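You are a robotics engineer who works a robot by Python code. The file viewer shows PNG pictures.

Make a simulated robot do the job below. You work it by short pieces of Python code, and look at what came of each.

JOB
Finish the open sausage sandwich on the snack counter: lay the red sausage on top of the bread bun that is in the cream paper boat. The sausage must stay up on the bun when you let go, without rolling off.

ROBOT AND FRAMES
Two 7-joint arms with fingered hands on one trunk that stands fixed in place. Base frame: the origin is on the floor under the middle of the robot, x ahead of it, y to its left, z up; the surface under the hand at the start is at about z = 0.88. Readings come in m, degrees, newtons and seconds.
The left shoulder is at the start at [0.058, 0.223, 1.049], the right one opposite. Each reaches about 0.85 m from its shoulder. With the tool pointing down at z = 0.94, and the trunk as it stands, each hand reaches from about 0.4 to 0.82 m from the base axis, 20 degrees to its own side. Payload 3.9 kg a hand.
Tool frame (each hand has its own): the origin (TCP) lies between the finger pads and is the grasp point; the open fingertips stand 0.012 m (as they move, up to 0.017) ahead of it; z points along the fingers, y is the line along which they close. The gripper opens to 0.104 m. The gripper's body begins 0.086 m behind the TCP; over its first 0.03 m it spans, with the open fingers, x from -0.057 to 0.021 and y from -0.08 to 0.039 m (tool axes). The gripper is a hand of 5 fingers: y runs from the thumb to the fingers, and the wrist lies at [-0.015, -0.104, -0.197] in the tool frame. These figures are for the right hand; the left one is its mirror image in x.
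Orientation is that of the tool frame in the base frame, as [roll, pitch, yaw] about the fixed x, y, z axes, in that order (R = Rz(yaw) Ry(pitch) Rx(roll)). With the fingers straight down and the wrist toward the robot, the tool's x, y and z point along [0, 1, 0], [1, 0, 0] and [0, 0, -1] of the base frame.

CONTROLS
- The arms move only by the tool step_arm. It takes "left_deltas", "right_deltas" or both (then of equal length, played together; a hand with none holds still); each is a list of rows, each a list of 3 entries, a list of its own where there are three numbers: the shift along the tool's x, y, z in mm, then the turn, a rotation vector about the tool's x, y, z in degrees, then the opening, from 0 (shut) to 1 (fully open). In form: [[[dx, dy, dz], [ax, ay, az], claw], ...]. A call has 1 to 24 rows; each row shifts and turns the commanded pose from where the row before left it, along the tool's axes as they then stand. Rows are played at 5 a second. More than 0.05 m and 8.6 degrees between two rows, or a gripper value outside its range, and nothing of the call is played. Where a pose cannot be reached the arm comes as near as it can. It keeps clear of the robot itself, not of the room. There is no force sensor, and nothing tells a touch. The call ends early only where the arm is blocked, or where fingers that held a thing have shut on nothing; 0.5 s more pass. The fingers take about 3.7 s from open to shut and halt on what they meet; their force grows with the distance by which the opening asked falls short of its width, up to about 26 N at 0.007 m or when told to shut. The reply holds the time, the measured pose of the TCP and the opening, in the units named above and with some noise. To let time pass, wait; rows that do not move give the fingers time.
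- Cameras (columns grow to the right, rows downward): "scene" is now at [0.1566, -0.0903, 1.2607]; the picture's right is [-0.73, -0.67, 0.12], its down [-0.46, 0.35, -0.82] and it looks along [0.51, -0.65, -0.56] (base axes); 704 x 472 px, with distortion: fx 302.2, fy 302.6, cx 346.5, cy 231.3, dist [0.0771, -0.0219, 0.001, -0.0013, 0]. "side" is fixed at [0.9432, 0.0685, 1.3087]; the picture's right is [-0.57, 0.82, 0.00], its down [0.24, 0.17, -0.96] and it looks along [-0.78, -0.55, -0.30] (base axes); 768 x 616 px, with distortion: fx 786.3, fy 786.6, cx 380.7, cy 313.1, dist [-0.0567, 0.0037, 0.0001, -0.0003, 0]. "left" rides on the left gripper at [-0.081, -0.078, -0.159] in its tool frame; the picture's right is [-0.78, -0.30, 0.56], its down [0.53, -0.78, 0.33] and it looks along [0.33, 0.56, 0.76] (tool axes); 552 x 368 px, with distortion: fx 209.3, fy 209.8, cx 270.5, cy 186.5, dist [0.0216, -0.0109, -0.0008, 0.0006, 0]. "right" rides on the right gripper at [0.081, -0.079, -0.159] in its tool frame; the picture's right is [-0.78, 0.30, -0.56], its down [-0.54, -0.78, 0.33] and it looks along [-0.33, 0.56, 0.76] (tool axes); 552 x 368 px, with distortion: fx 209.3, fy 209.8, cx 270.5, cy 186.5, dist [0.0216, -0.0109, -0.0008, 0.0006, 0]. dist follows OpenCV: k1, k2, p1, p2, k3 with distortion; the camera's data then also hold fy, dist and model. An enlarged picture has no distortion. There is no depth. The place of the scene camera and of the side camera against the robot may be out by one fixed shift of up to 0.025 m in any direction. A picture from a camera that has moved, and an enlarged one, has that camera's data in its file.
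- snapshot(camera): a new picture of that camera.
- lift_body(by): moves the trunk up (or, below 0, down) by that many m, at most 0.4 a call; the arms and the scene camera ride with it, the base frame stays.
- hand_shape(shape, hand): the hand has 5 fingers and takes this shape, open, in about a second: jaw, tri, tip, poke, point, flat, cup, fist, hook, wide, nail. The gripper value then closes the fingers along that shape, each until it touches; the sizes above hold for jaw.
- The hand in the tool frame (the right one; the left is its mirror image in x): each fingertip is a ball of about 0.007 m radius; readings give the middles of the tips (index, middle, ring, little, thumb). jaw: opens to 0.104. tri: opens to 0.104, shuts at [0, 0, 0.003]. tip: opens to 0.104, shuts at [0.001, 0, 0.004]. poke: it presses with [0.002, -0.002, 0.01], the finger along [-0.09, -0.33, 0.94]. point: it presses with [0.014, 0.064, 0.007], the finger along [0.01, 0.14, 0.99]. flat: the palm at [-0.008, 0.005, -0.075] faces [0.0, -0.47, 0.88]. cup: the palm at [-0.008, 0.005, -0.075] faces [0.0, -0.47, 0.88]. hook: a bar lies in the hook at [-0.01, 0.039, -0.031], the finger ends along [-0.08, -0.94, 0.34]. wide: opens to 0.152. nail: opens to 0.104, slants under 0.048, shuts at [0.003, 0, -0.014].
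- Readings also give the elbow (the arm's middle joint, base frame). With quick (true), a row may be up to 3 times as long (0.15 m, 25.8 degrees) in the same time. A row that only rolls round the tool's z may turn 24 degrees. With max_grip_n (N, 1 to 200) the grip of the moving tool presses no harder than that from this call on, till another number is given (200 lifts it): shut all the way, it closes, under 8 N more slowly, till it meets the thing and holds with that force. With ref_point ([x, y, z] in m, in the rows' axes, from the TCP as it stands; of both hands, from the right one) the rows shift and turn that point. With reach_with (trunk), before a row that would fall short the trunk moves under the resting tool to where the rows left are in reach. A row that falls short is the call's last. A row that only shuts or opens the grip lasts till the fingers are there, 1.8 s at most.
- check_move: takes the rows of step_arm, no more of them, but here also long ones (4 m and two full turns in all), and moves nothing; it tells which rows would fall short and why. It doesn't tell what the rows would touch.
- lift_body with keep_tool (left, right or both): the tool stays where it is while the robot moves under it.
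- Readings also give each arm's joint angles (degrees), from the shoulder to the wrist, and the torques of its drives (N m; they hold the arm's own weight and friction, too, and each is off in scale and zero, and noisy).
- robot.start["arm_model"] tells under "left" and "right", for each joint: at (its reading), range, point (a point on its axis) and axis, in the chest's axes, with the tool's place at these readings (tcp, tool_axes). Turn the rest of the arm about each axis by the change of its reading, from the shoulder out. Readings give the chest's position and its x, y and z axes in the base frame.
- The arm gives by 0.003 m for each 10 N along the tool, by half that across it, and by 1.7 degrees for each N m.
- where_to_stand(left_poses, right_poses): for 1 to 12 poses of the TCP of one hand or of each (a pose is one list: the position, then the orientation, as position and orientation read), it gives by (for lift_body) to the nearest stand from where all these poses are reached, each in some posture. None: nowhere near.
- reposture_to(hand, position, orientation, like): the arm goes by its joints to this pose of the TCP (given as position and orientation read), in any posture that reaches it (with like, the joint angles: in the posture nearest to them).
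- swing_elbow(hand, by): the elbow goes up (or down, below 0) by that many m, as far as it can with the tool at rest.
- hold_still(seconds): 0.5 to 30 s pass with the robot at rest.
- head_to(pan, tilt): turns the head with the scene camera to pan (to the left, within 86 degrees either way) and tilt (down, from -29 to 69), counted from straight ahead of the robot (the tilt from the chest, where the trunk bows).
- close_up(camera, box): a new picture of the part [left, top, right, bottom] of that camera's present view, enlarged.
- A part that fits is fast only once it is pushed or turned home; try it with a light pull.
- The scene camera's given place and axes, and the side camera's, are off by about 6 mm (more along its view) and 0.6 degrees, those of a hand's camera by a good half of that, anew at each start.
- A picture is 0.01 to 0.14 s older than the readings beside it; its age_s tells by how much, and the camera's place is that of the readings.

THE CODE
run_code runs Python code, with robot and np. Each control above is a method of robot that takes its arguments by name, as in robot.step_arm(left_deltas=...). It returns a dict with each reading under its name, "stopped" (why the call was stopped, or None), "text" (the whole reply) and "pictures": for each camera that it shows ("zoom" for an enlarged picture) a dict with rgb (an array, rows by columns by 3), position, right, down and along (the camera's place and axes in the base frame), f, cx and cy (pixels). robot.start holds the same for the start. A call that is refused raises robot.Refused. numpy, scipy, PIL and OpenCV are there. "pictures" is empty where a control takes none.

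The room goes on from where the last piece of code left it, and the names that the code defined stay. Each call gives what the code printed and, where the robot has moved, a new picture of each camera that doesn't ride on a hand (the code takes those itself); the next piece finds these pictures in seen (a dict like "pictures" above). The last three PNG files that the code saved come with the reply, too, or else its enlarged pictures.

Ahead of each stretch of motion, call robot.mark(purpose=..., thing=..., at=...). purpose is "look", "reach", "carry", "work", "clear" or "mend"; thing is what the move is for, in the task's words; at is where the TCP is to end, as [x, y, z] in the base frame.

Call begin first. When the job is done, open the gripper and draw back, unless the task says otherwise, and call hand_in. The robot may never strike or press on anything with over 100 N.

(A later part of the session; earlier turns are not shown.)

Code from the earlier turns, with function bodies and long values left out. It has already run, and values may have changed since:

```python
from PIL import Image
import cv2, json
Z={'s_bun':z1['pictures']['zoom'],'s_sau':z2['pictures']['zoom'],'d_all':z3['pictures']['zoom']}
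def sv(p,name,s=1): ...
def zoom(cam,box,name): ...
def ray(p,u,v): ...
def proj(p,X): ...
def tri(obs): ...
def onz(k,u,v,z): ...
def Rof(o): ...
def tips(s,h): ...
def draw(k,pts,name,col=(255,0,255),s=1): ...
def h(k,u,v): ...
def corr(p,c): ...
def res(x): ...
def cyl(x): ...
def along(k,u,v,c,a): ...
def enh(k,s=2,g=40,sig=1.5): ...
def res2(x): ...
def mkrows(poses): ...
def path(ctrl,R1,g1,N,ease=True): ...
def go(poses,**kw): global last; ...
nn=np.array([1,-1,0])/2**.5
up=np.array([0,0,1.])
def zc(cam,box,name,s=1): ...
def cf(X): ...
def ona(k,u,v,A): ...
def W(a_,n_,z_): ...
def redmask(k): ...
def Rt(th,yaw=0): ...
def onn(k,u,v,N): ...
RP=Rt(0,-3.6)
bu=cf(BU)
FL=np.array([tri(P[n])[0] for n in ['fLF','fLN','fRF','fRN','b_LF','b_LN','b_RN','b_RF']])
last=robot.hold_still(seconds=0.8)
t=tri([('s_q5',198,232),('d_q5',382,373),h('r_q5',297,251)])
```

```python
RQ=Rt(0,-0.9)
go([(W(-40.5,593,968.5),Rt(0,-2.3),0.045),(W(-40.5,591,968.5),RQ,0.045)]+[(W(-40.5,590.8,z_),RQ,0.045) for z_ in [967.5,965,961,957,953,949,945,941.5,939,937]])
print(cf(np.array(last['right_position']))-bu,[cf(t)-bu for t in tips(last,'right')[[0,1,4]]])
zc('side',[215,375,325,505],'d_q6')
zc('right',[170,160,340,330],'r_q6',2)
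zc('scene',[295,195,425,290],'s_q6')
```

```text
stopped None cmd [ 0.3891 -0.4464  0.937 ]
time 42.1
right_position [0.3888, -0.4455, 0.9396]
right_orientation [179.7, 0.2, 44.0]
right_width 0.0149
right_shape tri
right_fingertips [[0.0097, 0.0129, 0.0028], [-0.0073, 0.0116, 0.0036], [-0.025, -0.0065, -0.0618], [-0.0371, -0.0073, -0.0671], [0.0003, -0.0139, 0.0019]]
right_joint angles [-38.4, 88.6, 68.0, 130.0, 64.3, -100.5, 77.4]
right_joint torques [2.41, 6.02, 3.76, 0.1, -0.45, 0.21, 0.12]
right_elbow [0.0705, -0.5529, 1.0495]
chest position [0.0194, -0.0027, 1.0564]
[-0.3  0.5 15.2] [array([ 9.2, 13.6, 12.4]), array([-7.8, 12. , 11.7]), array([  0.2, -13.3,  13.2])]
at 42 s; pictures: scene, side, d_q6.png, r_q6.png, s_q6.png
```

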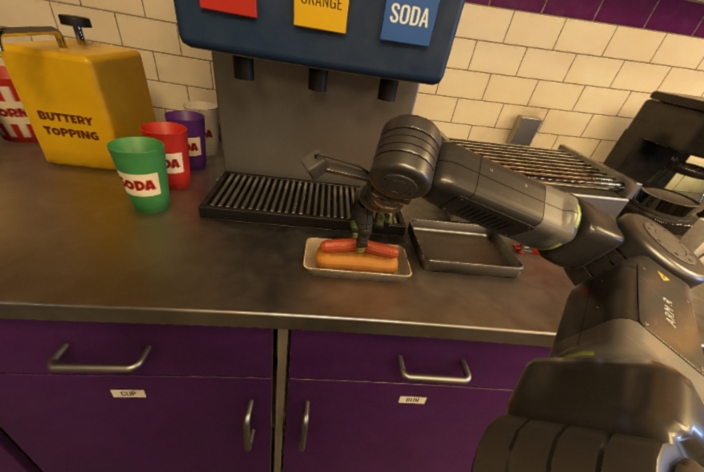

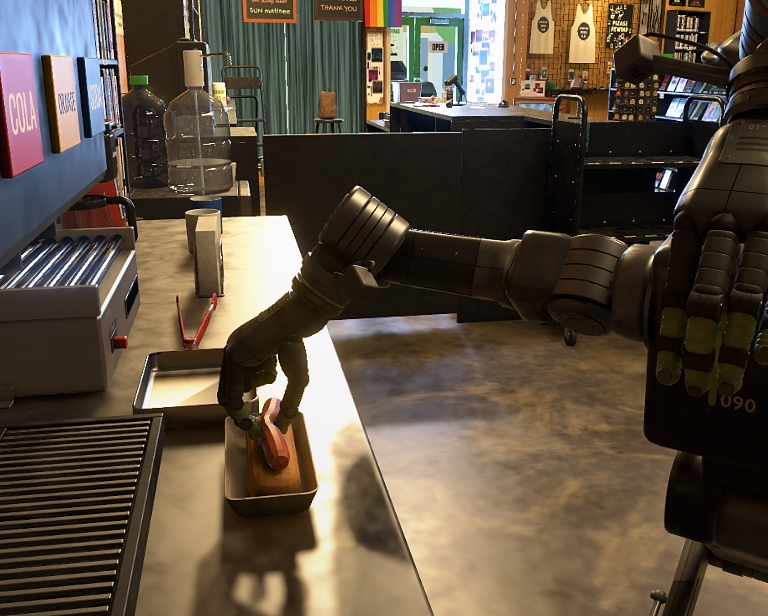

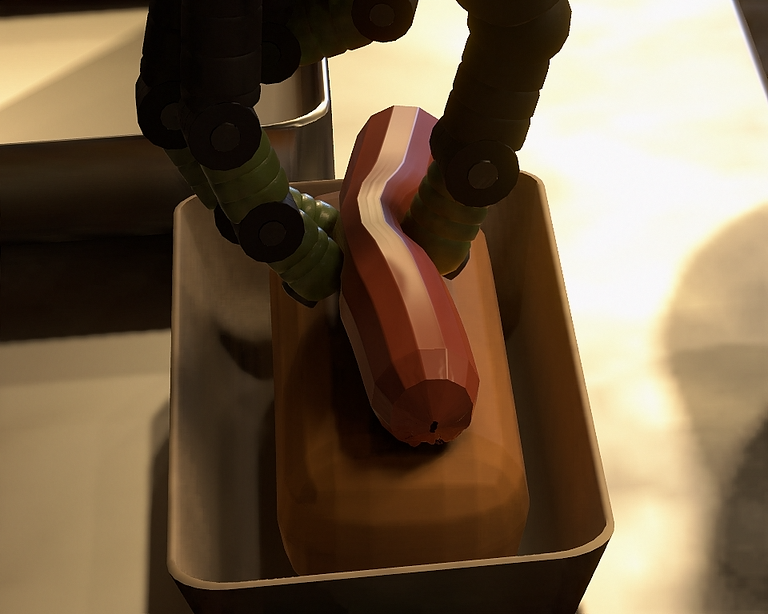

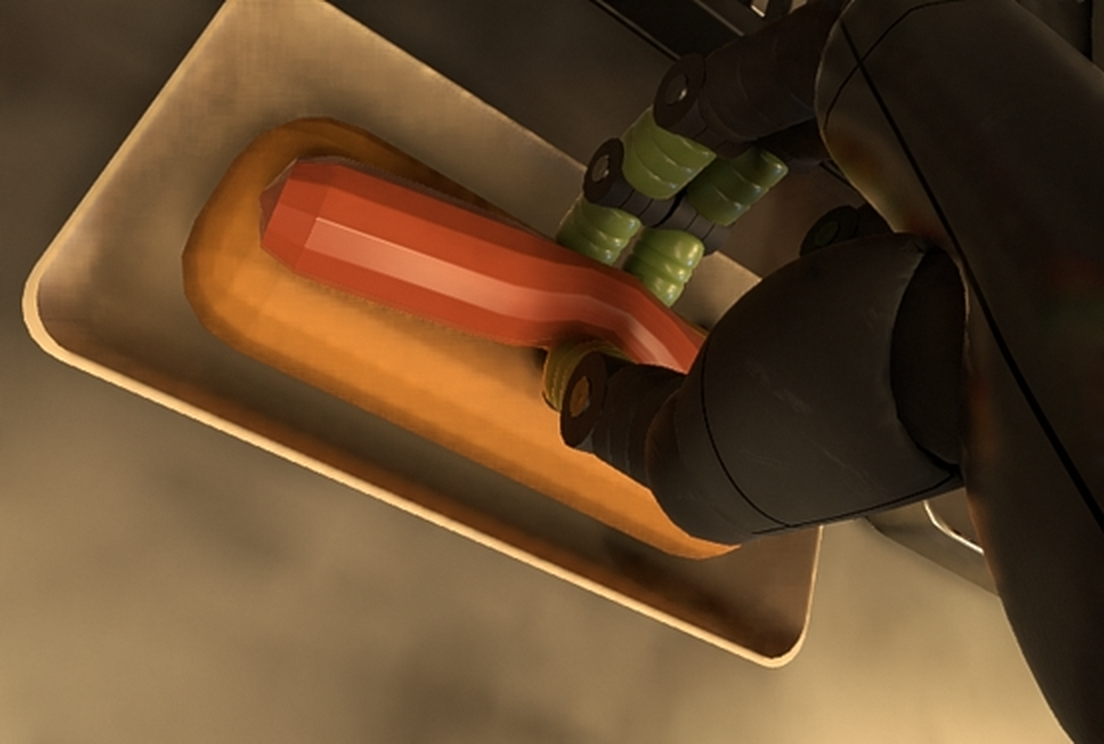

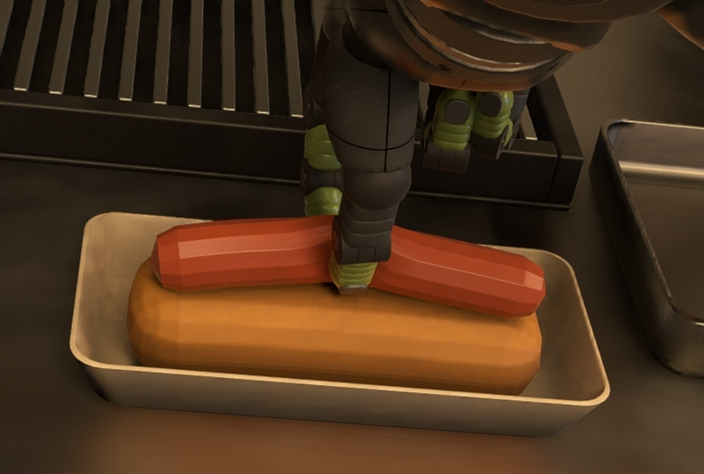

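```python
Q=W(-40.5,591.3,935.5)
robot.mark(purpose='clear',thing='red sausage',at=W(-40.5,565,1060).round(4).tolist())
go([(Q,RQ,0.045),(Q,RQ,0.14),(Q,RQ,0.175),(Q,RQ,0.21),(Q,RQ,0.25),(Q,RQ,0.30)])
print(cf(np.array(last['right_position']))-bu,[cf(t)-bu for t in tips(last,'right')[[0,1,4]]])
zc('side',[215,375,325,505],'d_r1')
last=robot.hold_still(seconds=1.5)
zc('side',[215,375,325,505],'d_r2')
zc('right',[170,160,340,330],'r_r2',2)
Image.fromarray(np.hstack([Z[k]['rgb'][60:600,180:580] for k in ['d_q6','d_r1','d_r2']])).save('cmp.png')
```

```text
stopped None cmd [ 0.3895 -0.4468  0.9355]
time 44.0
right_position [0.3888, -0.4465, 0.9375]
right_orientation [179.8, 0.3, 44.0]
right_width 0.03
right_shape tri
right_fingertips [[0.009, 0.0219, 0.0036], [-0.0079, 0.0229, 0.0037], [-0.0246, -0.0075, -0.0558], [-0.0362, -0.0091, -0.0615], [0.0003, -0.0234, 0.0036]]
right_joint angles [-38.6, 88.5, 67.6, 129.9, 64.0, -100.1, 77.4]
right_joint torques [2.72, 6.3, 3.9, 0.09, -0.49, 0.22, 0.12]
right_elbow [0.0705, -0.5529, 1.0495]
chest position [0.0194, -0.0027, 1.0564]
[-1.   1.2 13.1] [array([ 7.6, 23.3,  9.5]), array([-9.3, 24. ,  9.5]), array([ -0.3, -22.1,   9.4])]
at 46 s; pictures: scene, side, d_r2.png, r_r2.png, cmp.png
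```

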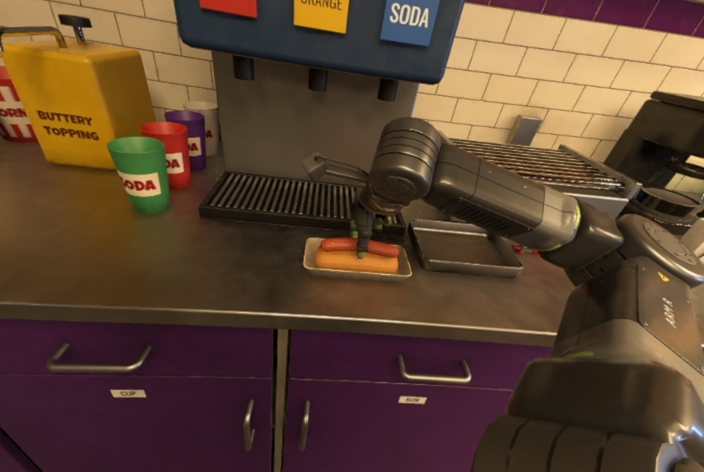

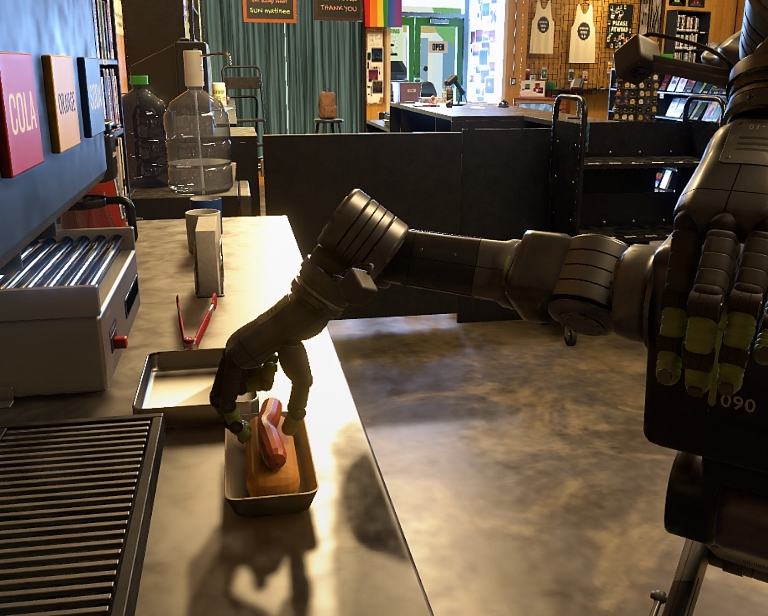

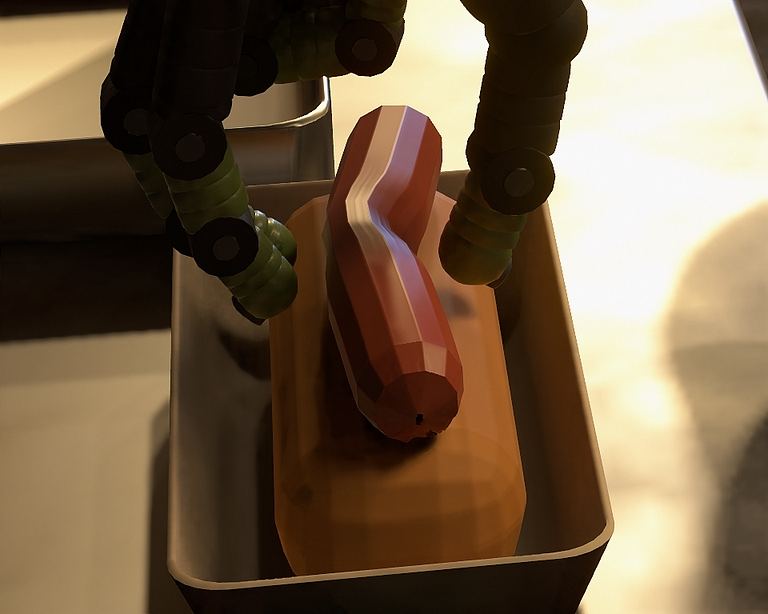

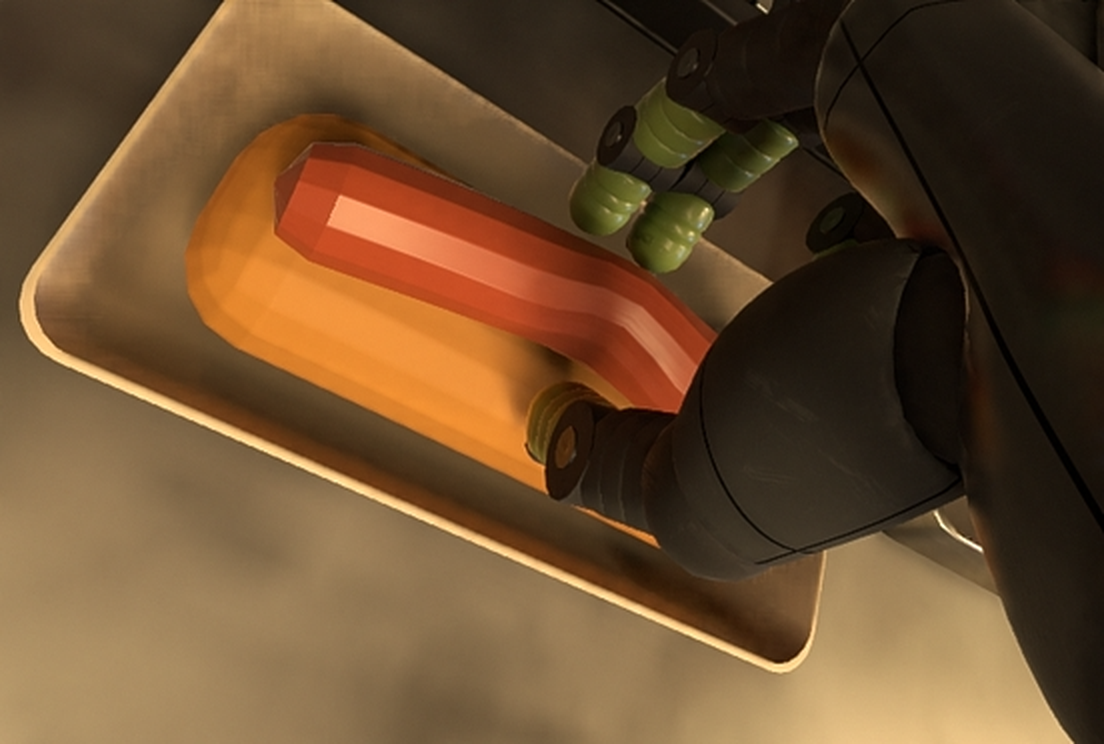

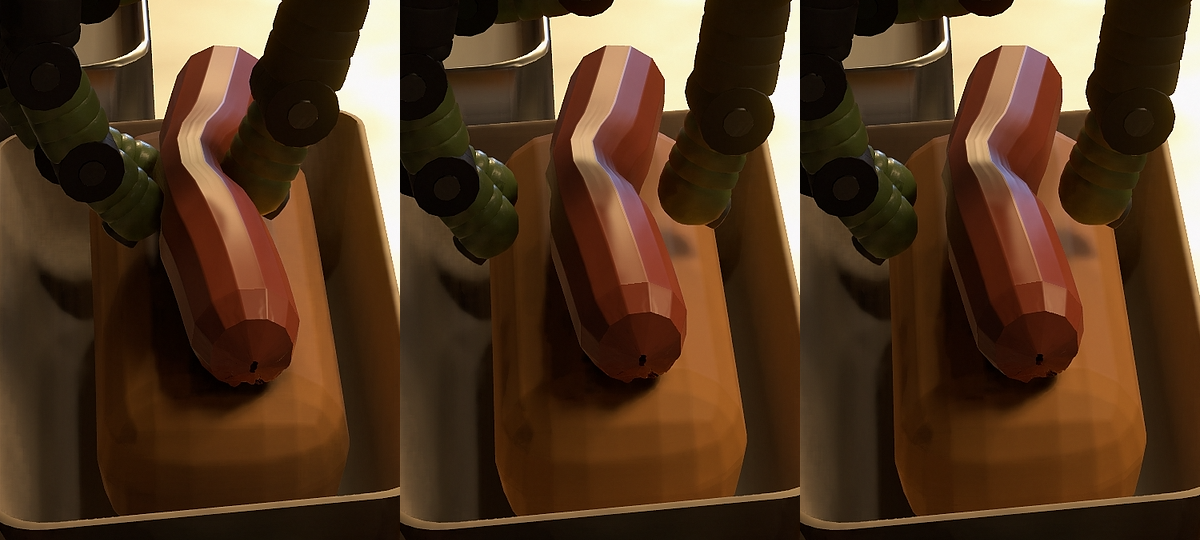

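```python
def shift(k0,k1):
    out=[]
    for (y0,y1,x0,x1) in [(100,170,345,445),(190,300,320,420),(335,440,355,470)]:
        m=cv2.matchTemplate(Z[k1]['rgb'],Z[k0]['rgb'][y0:y1,x0:x1],cv2.TM_CCOEFF_NORMED);_,v,_,(u,w)=cv2.minMaxLoc(m)
        du=0.5*(m[w,u-1]-m[w,u+1])/(m[w,u-1]-2*m[w,u]+m[w,u+1]);out.append((round(float(u+du-x0),2),w-y0,round(v,2)))
    return out
print(shift('d_r1','d_r2'))
last=robot.hold_still(seconds=2);zc('side',[215,375,325,505],'d_r3');print(shift('d_r2','d_r3'))
last=robot.hold_still(seconds=2);zc('side',[215,375,325,505],'d_r4');print(shift('d_r3','d_r4'))
```

```text
[(-2.72, 0, 0.95), (-4.99, 0, 0.94), (-3.66, -1, 0.97)]
[(-0.27, 0, 0.99), (-0.53, 0, 0.99), (-0.29, 0, 0.99)]
[(0.01, 0, 1.0), (-0.0, 0, 1.0), (0.01, 0, 1.0)]
at 50 s; pictures: scene, side, d_r3.png, d_r4.png
```

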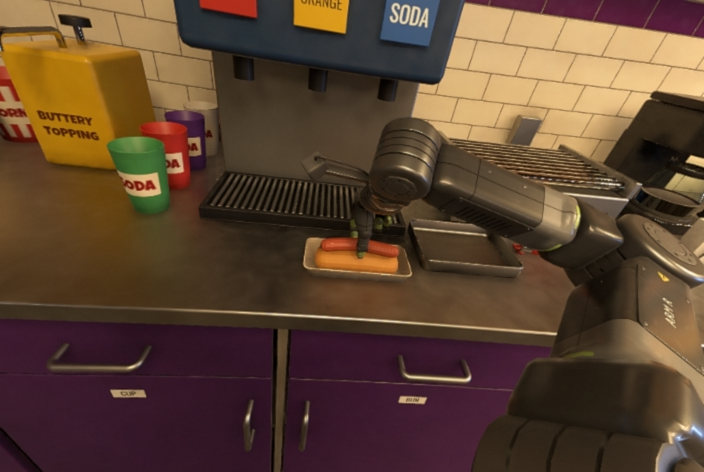

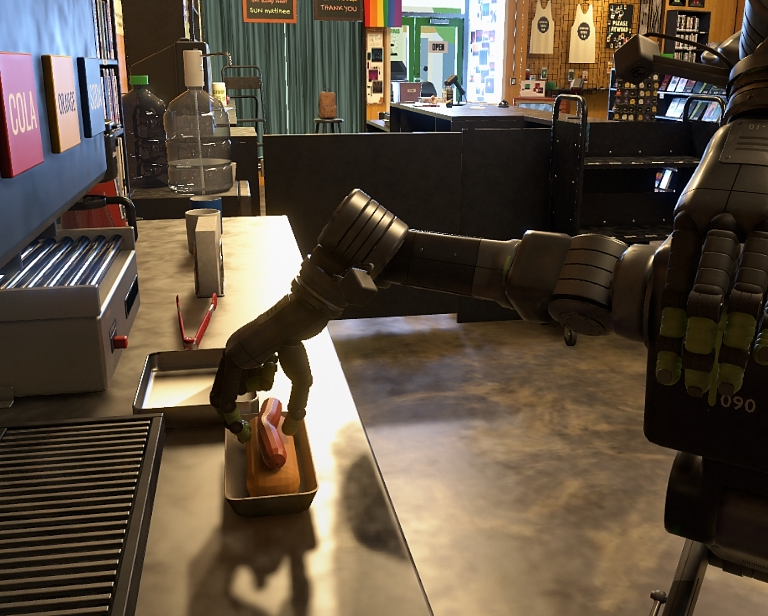

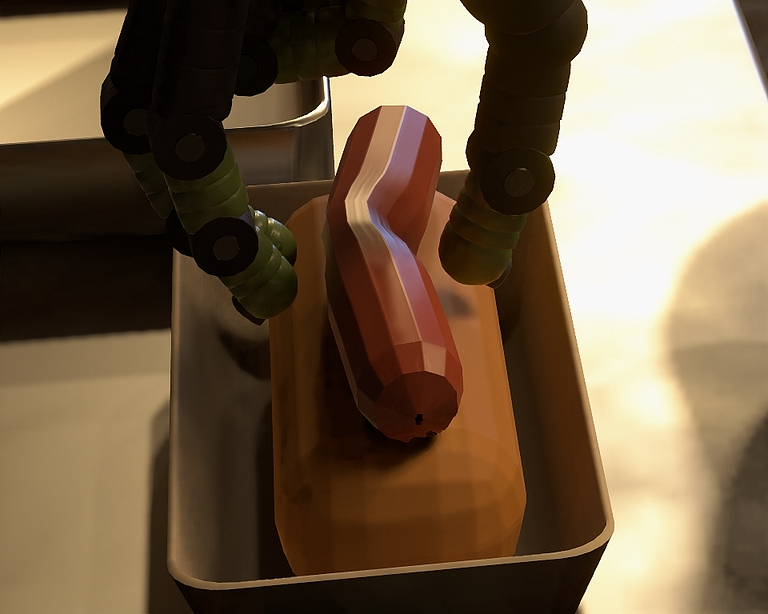

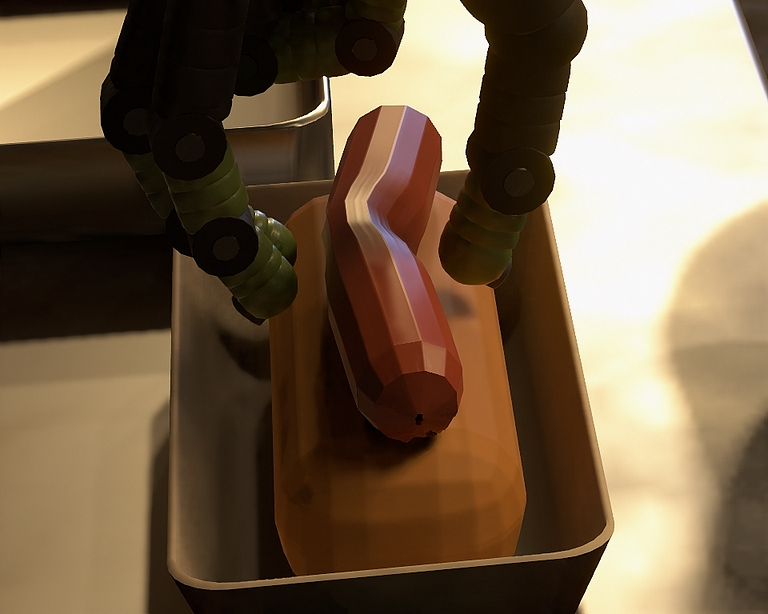

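```python
E=W(-50,560,1070)
robot.mark(purpose='clear',thing='red sausage',at=E.round(4).tolist())
pl=path([Q+up*0.05,Q+up*0.10,E],RQ,1.0,13)
ck=robot.check_move(right_deltas=mkrows(pl))['text'];print(ck)
assert 'every row is in reach' in ck
go(pl)
zc('side',[215,375,325,505],'d_f');print(shift('d_r4','d_f'))
zc('scene',[295,195,425,290],'s_f')
zc('right',[170,190,300,320],'r_f')
```

```text
every row is in reach
right fingertips at the last pose, as now bent (base frame): [[0.383, -0.441, 1.067], [0.371, -0.452, 1.067], [0.337, -0.443, 1.127], [0.327, -0.45, 1.133], [0.344, -0.414, 1.068]]
stopped None cmd [ 0.3606 -0.4313  1.07  ]
time 53.0
right_position [0.3614, -0.43, 1.0727]
right_orientation [179.7, 0.3, 44.0]
right_width 0.0982
right_shape tri
right_fingertips [[0.0084, 0.0577, 0.0028], [-0.0089, 0.059, 0.0047], [-0.0246, -0.0075, -0.0558], [-0.0362, -0.0091, -0.0615], [-0.0006, -0.0603, 0.0009]]
right_joint angles [-10.3, 99.4, 63.3, 122.2, 82.0, -115.4, 73.9]
right_joint torques [2.25, 8.56, 3.12, -2.49, -0.38, 0.3, 0.15]
right_elbow [0.0916, -0.5458, 1.1138]
chest position [0.0195, -0.0027, 1.0561]
[(0.0, 0, 1.0), (-0.1, 0, 0.92), (0.0, 0, 0.99)]
at 53 s; pictures: scene, side, d_f.png, s_f.png, r_f.png
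```

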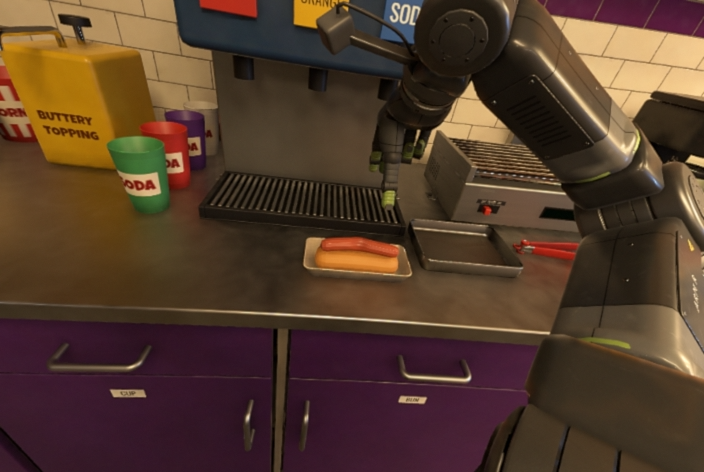

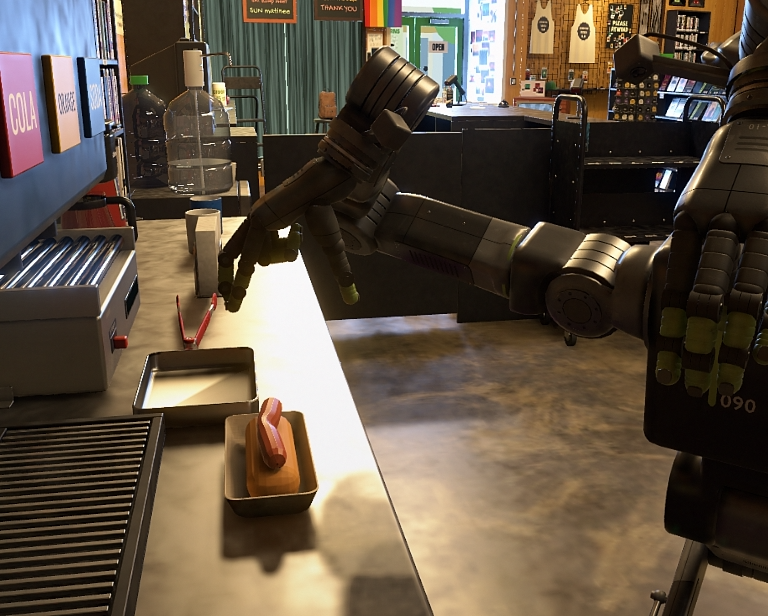

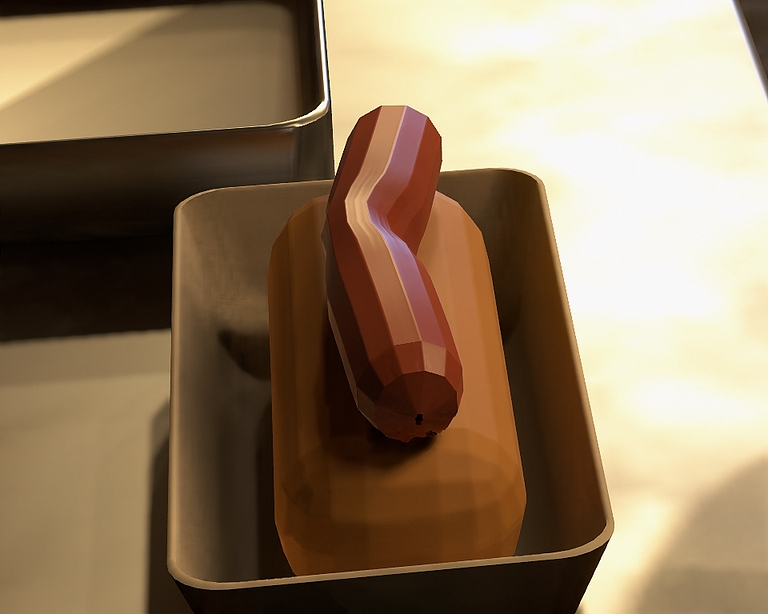

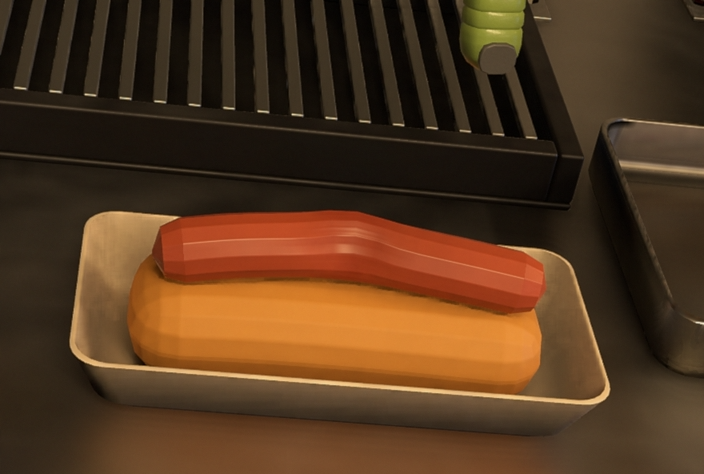

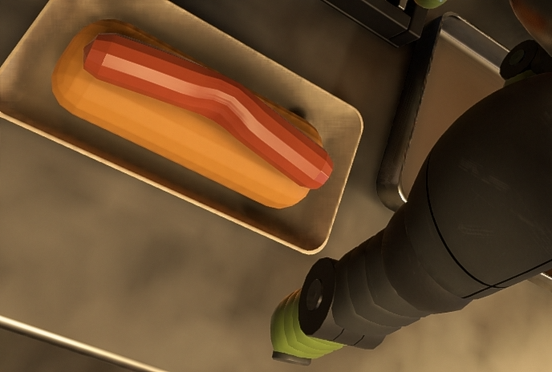

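Request:
hand_in()

```text
Handed in.
```

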